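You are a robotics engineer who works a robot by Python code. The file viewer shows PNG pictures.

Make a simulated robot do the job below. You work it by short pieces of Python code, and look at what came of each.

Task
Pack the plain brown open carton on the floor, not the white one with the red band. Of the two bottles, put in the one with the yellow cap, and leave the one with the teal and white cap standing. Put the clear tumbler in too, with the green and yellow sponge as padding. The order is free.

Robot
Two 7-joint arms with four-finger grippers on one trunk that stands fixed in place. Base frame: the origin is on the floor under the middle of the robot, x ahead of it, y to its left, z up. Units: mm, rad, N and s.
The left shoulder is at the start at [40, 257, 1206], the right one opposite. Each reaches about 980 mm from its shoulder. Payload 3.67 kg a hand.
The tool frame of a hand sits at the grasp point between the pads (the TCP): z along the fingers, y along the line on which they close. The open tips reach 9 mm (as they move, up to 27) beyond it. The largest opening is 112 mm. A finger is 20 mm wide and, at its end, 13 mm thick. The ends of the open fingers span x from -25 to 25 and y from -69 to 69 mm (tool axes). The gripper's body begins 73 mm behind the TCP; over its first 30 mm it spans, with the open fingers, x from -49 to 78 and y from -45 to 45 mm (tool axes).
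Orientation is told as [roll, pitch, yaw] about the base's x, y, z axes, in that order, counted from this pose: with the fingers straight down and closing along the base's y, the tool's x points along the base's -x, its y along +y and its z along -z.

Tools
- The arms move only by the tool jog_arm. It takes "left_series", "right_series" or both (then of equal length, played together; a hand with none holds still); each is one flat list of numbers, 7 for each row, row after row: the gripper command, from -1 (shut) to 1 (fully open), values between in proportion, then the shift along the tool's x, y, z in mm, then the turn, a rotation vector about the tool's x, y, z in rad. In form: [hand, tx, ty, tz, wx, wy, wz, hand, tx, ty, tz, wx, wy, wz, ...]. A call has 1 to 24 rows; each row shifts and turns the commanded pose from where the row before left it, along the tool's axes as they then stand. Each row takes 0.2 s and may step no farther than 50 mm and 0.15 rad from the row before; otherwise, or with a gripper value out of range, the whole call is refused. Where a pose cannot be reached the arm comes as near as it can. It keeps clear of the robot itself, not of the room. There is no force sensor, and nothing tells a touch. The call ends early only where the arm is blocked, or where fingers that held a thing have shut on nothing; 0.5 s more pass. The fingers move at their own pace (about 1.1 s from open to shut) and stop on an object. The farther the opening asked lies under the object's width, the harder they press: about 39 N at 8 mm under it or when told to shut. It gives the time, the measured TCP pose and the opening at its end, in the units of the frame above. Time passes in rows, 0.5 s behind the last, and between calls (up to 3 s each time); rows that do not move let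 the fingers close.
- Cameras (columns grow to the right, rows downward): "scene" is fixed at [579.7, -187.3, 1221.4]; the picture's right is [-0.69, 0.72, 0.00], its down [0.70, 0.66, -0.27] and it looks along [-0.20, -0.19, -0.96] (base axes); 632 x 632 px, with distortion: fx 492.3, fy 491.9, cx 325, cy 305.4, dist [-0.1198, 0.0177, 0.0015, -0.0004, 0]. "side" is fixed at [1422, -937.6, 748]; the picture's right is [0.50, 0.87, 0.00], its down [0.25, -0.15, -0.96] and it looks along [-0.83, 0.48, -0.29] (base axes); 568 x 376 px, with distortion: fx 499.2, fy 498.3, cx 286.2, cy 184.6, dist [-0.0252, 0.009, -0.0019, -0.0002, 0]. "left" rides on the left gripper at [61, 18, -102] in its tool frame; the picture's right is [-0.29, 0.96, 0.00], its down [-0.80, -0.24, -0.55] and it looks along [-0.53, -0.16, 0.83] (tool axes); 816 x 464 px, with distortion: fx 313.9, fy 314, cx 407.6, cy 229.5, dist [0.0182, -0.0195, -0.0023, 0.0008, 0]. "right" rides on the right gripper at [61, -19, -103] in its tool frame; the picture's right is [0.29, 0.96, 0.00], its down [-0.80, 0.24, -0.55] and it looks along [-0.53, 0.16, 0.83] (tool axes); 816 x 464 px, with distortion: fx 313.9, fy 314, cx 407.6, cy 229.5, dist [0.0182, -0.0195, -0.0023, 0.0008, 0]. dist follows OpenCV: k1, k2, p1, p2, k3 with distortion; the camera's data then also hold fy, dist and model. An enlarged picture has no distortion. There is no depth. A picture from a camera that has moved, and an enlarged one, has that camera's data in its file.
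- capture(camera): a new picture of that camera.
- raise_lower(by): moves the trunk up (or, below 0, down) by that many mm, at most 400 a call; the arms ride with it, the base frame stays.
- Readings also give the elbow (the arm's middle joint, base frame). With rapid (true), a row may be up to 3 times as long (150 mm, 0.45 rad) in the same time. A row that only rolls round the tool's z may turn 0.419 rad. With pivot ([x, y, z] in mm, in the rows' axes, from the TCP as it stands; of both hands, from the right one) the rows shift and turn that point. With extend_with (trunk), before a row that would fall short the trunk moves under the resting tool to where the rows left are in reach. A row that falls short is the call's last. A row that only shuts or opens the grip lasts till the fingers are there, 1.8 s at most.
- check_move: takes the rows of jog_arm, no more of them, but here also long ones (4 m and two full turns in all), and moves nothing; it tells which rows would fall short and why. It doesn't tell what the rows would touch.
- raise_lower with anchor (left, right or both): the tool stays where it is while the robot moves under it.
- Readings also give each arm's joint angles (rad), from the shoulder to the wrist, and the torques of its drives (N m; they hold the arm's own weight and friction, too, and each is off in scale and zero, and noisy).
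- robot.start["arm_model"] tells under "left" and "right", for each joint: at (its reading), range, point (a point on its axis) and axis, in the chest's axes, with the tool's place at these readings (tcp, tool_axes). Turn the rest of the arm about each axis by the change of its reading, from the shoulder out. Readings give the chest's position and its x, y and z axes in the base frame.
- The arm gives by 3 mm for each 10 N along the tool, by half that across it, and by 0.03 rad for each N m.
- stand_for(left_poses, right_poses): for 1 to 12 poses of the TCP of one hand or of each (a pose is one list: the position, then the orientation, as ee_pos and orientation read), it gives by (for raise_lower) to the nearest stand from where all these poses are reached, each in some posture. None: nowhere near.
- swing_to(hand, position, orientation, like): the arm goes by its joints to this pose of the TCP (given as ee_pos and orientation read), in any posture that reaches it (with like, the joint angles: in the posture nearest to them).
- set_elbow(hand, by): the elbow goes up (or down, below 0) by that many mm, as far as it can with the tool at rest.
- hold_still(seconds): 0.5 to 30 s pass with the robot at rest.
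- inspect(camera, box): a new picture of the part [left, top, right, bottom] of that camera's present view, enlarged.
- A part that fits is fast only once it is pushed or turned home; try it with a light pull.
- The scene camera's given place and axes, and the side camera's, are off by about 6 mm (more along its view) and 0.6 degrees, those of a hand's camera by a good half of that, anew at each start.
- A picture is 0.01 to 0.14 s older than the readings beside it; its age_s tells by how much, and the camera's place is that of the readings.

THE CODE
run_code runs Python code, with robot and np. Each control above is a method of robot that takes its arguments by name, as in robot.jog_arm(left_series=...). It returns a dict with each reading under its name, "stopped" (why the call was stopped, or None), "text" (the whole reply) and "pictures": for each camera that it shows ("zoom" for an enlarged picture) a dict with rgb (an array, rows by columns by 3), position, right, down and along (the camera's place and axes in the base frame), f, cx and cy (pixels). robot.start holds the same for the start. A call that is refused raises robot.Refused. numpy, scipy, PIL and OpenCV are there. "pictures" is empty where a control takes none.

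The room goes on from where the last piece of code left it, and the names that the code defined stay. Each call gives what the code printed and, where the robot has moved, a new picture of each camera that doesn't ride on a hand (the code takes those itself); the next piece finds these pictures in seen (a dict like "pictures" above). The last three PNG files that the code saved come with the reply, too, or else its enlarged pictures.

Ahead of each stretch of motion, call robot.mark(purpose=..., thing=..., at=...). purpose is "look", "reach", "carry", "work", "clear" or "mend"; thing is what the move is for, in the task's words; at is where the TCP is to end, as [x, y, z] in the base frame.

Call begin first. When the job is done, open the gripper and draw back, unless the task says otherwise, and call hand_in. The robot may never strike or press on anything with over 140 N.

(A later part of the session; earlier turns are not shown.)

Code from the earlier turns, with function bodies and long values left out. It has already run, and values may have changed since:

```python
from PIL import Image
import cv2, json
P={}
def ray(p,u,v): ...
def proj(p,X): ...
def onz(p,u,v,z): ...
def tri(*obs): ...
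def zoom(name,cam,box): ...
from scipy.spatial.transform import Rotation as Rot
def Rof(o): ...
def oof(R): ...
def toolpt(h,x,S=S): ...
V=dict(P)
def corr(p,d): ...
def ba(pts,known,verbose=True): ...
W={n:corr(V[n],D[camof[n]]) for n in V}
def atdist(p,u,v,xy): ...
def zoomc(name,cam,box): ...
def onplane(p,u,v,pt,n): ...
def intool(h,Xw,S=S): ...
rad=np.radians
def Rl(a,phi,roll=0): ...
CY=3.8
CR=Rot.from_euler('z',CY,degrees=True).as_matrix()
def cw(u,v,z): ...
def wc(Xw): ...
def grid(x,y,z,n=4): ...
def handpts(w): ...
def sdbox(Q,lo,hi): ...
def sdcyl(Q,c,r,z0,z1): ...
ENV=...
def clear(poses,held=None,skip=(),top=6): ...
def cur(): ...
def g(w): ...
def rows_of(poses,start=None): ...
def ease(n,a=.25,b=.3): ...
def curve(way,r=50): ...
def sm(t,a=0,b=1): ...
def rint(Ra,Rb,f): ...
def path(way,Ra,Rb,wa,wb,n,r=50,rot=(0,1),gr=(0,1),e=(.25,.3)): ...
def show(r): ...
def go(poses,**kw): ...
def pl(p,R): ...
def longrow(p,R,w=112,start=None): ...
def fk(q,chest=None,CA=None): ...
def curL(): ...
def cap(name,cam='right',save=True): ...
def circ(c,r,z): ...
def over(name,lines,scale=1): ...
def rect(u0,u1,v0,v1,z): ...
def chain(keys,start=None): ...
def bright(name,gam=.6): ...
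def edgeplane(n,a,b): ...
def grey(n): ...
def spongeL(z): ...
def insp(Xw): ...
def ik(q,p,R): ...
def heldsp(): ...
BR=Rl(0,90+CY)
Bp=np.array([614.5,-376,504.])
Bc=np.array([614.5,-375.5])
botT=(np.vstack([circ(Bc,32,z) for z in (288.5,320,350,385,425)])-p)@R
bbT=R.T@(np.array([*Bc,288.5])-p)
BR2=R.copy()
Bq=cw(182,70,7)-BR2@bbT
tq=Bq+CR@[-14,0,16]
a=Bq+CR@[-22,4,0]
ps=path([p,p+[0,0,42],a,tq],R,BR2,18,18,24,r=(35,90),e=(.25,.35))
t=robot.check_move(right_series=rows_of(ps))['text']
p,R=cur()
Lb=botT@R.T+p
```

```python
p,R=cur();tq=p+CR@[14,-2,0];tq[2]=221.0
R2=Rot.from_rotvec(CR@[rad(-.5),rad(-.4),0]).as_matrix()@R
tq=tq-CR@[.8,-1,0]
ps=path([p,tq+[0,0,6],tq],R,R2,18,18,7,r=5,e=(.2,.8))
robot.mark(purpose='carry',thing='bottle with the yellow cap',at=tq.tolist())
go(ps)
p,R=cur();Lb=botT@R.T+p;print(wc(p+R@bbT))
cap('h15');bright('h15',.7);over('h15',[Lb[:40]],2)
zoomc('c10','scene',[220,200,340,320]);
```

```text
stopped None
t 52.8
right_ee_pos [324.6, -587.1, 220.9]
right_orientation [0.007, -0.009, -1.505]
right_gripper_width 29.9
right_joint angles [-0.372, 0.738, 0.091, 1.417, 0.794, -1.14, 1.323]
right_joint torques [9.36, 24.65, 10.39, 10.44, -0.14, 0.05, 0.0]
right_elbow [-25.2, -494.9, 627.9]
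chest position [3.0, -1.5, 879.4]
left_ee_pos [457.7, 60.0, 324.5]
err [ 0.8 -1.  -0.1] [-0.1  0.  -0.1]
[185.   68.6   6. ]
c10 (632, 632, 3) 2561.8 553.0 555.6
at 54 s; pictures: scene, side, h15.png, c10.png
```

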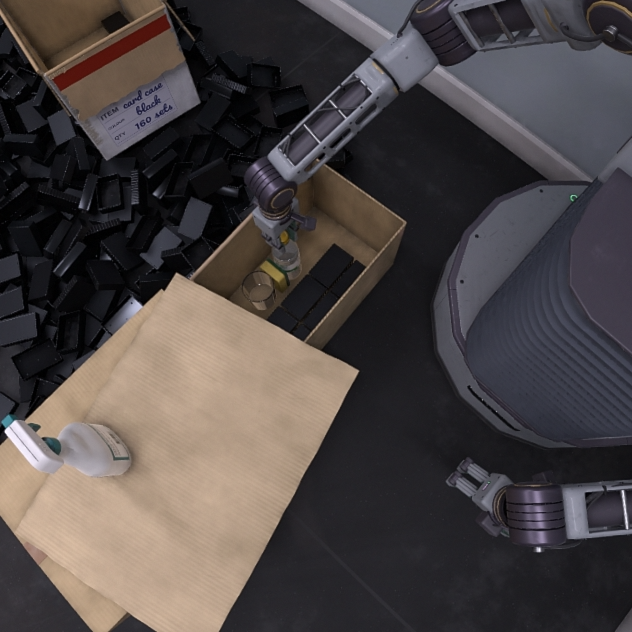

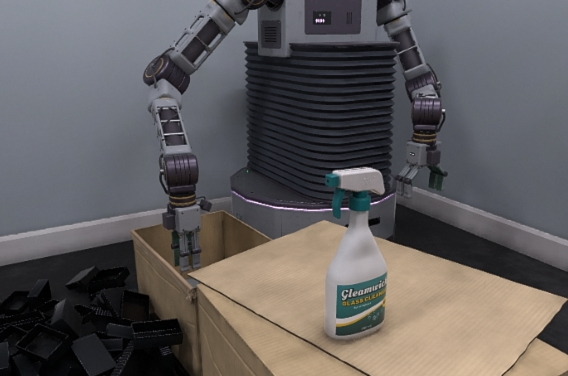

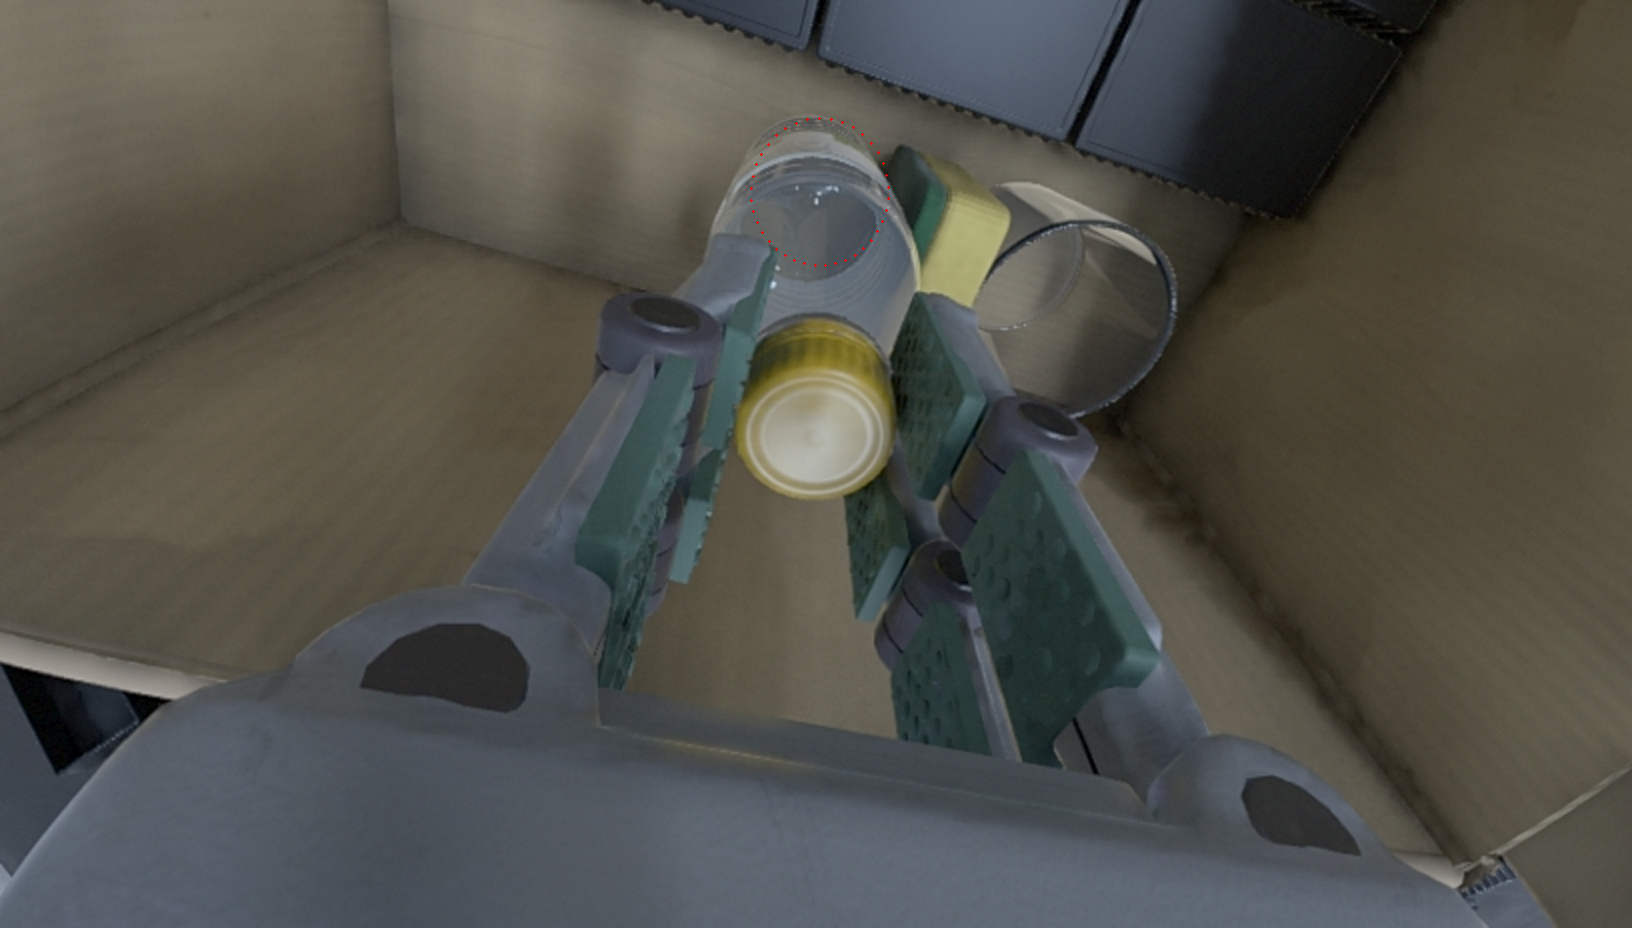

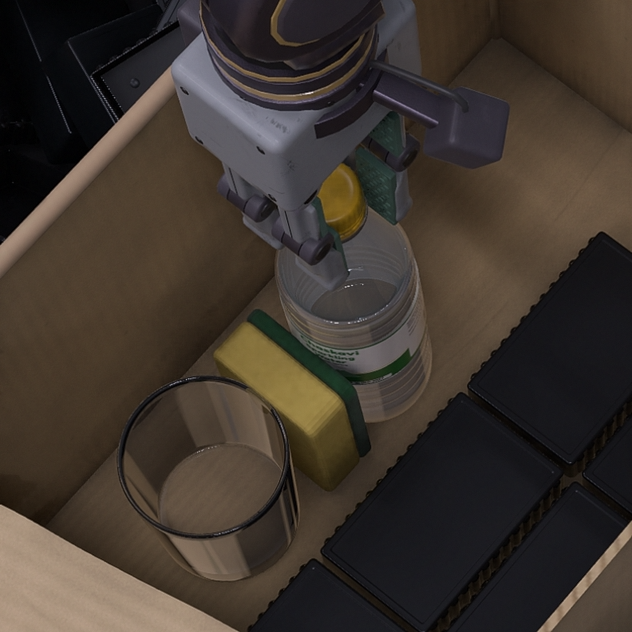

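```python
p,R=cur();p1=p-[0,0,2.0];up=np.array([335,-540,400.])
ENV['bottle']=lambda Q:np.minimum(sdcyl(Q,p,32,6,168),sdcyl(Q,p,16,6,222))
ps=[(p1,R,18),(p1,R,18),(p1,R,33),(p1,R,66)]+path([p1,p1+[0,0,80],up],R,R,66,112,8,r=35,gr=(.4,1),e=(.4,.4))
clear(ps[3:])
robot.mark(purpose='clear',thing='bottle with the yellow cap',at=up.tolist())
go(ps)
cap('h16');bright('h16',.7);over('h16',[],2)
zoomc('c11','scene',[220,200,340,320]);zoomc('t8','side',[110,150,410,376]);
```

```text
[((16.8, 0), ('bottle', 'fing')), ((27.0, 0), ('bottle', 'knuck')), ((41.3, 0), ('wall-y', 'knuck')), ((44.0, 2), ('wall-y', 'fing')), ((63.9, 0), ('wall-y', 'body')), ((69.7, 0), ('bottle', 'body'))]
stopped None
t 58.2
right_ee_pos [334.0, -539.4, 398.6]
right_orientation [0.01, -0.008, -1.504]
right_gripper_width 111.6
right_joint angles [-0.627, 0.853, 0.382, 1.943, 0.899, -1.457, 1.552]
right_joint torques [6.78, 19.56, 10.61, 8.72, 0.1, -0.12, 0.01]
right_elbow [-62.5, -530.3, 686.8]
chest position [2.7, -1.2, 879.9]
left_ee_pos [457.6, 59.9, 324.5]
err [-1.   0.6 -1.4] [ 0.1 -0.2  0.1]
c11 (632, 632, 3) 2561.8 553.0 555.6
t8 (377, 568, 3) 823.8 327.5 57.1
at 58 s; pictures: scene, side, h16.png, c11.png, t8.png
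```

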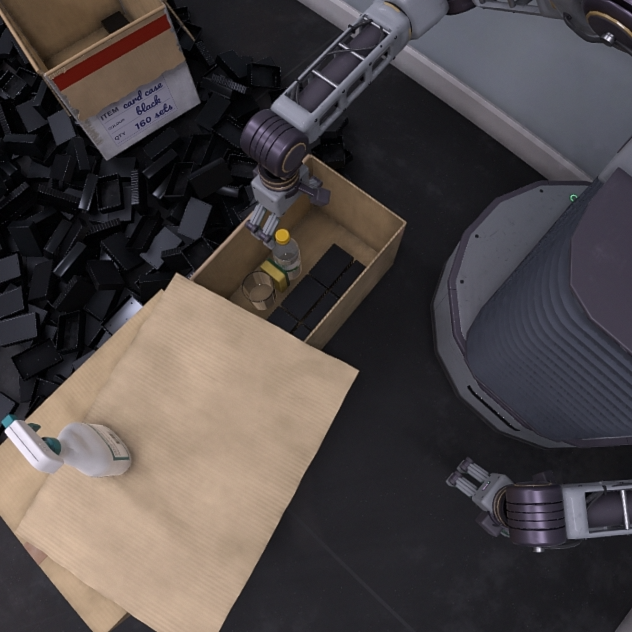

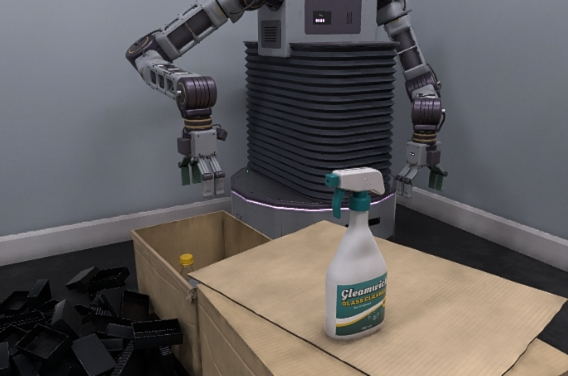

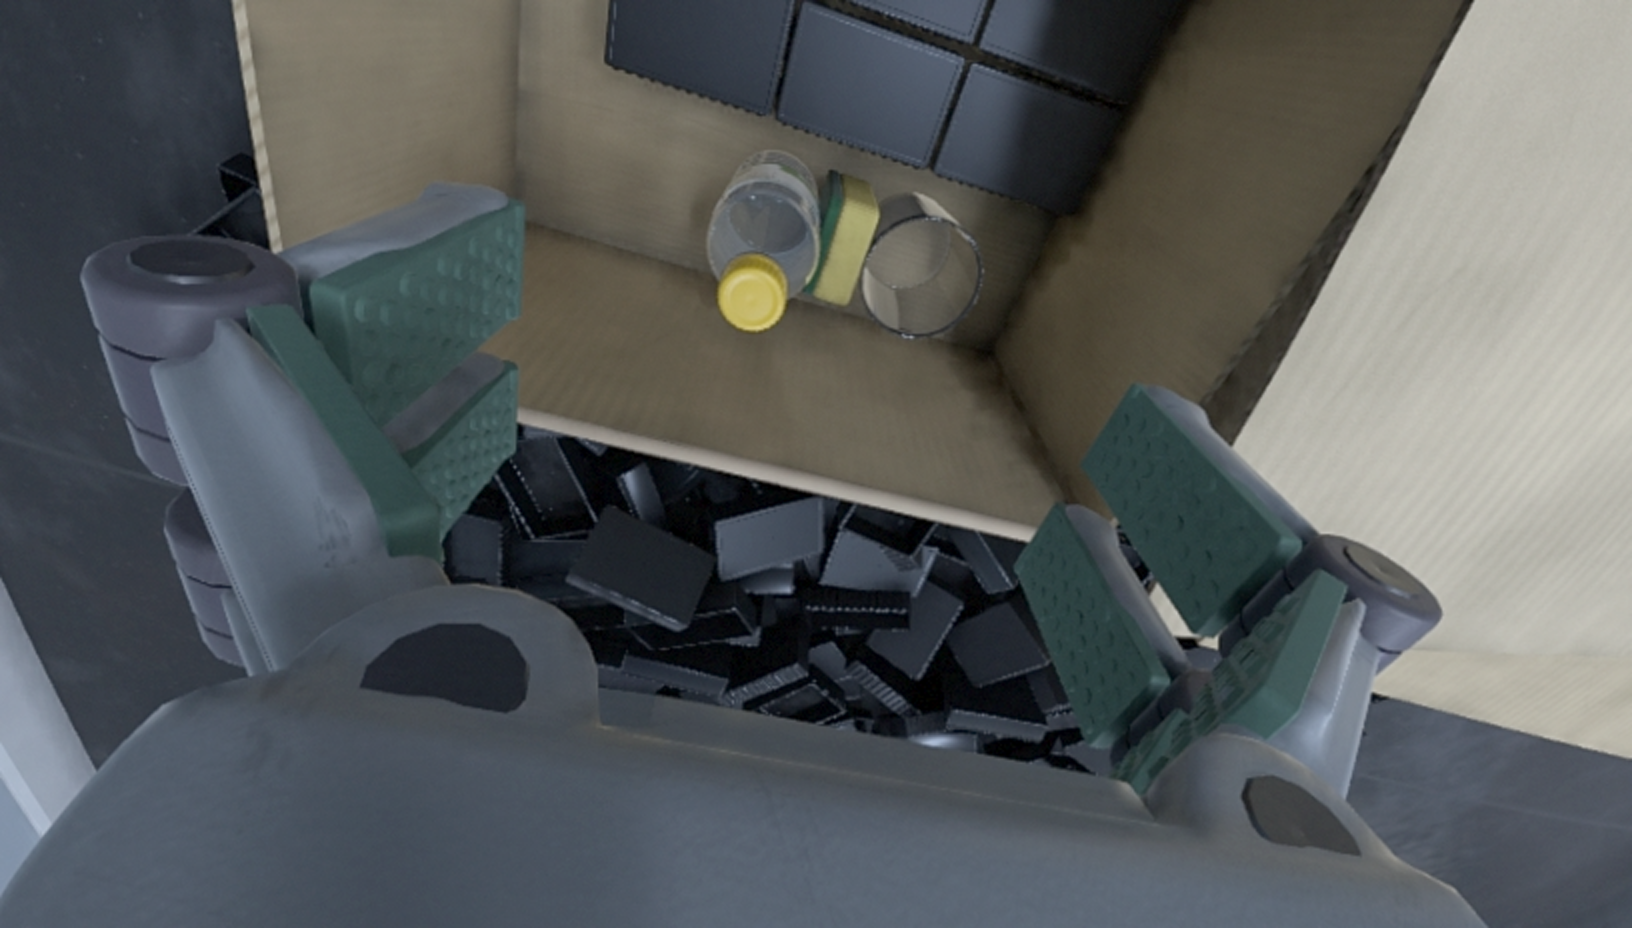

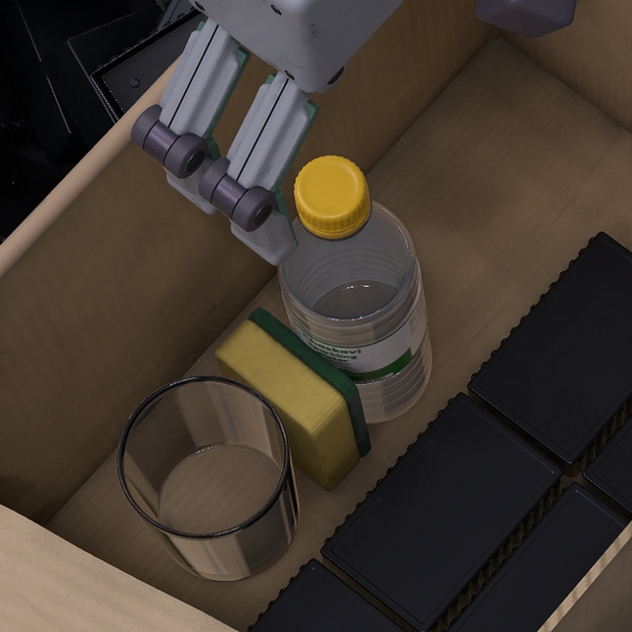

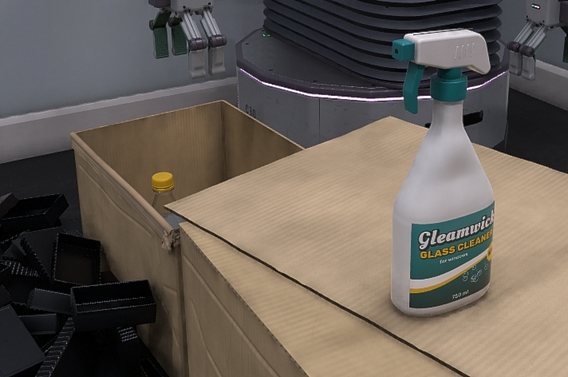

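```python
zoomc('c12','scene',[220,200,340,320]);zoomc('h17','right',[330,60,520,185])
print('change',np.abs(cv2.GaussianBlur(grey('c12'),(7,7),0)-cv2.GaussianBlur(grey('c11'),(7,7),0)).max())
print('cap top',tri((W['c11'],330,186),(W['t8'],162,175),(W['h16'],376,149)))
cap('fin','scene',save=False)
Image.fromarray(np.clip(3*np.abs(V['fin']['rgb'].astype(int)-P['scene']['rgb']),0,255).astype(np.uint8)).save('diff.png')
```

```text
c12 (632, 632, 3) 2561.8 553.0 555.6
h17 (459, 816, 3) 1162.8 344.0 622.7
change 1.5429688
cap top (array([ 321.8, -585.9,  220. ]), [0.1, 1.0, 1.1])
at 58 s; pictures: c12.png, h17.png, diff.png
```

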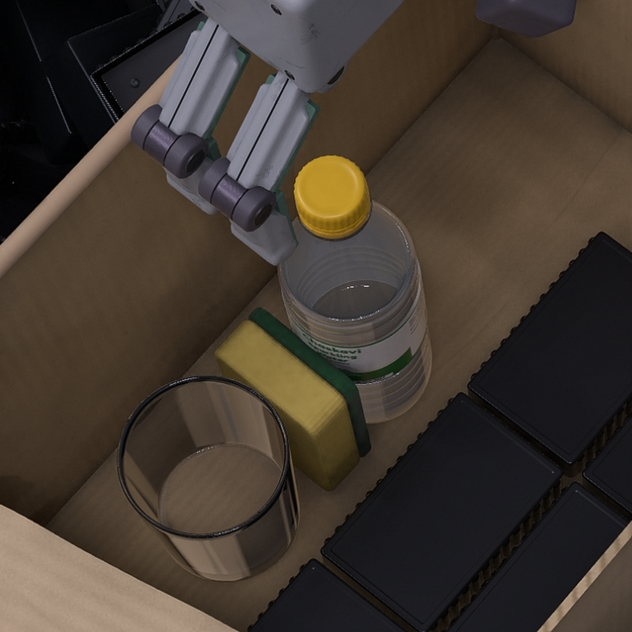

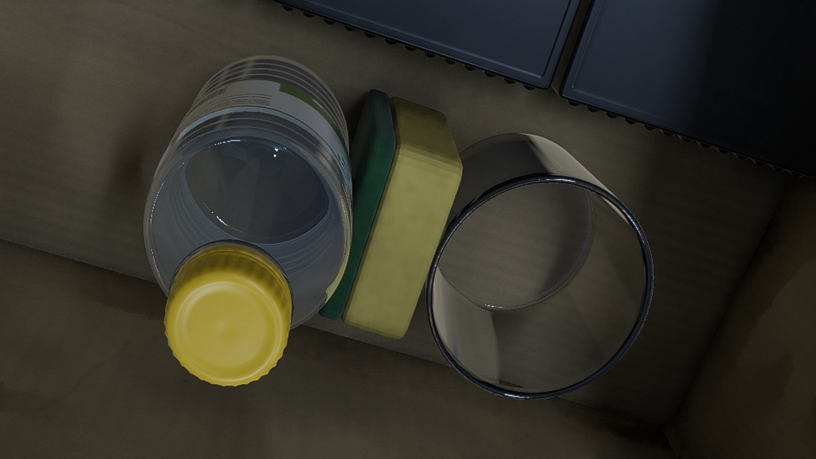

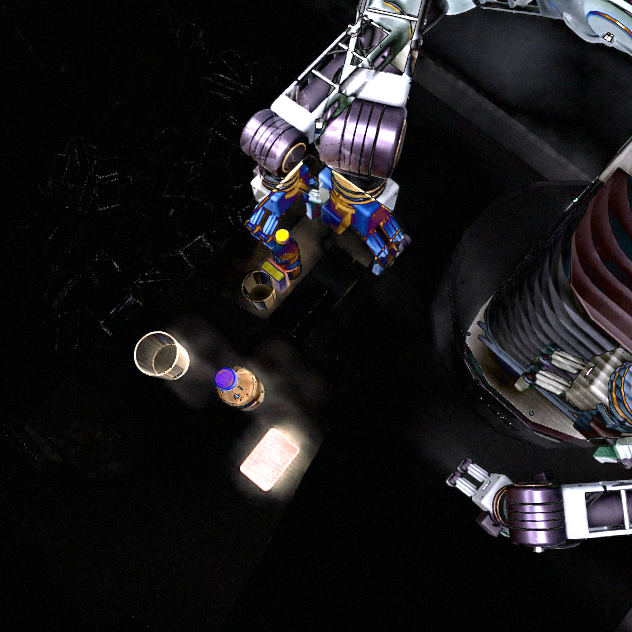

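Request:
hand_in()

```text
Handed in.
```

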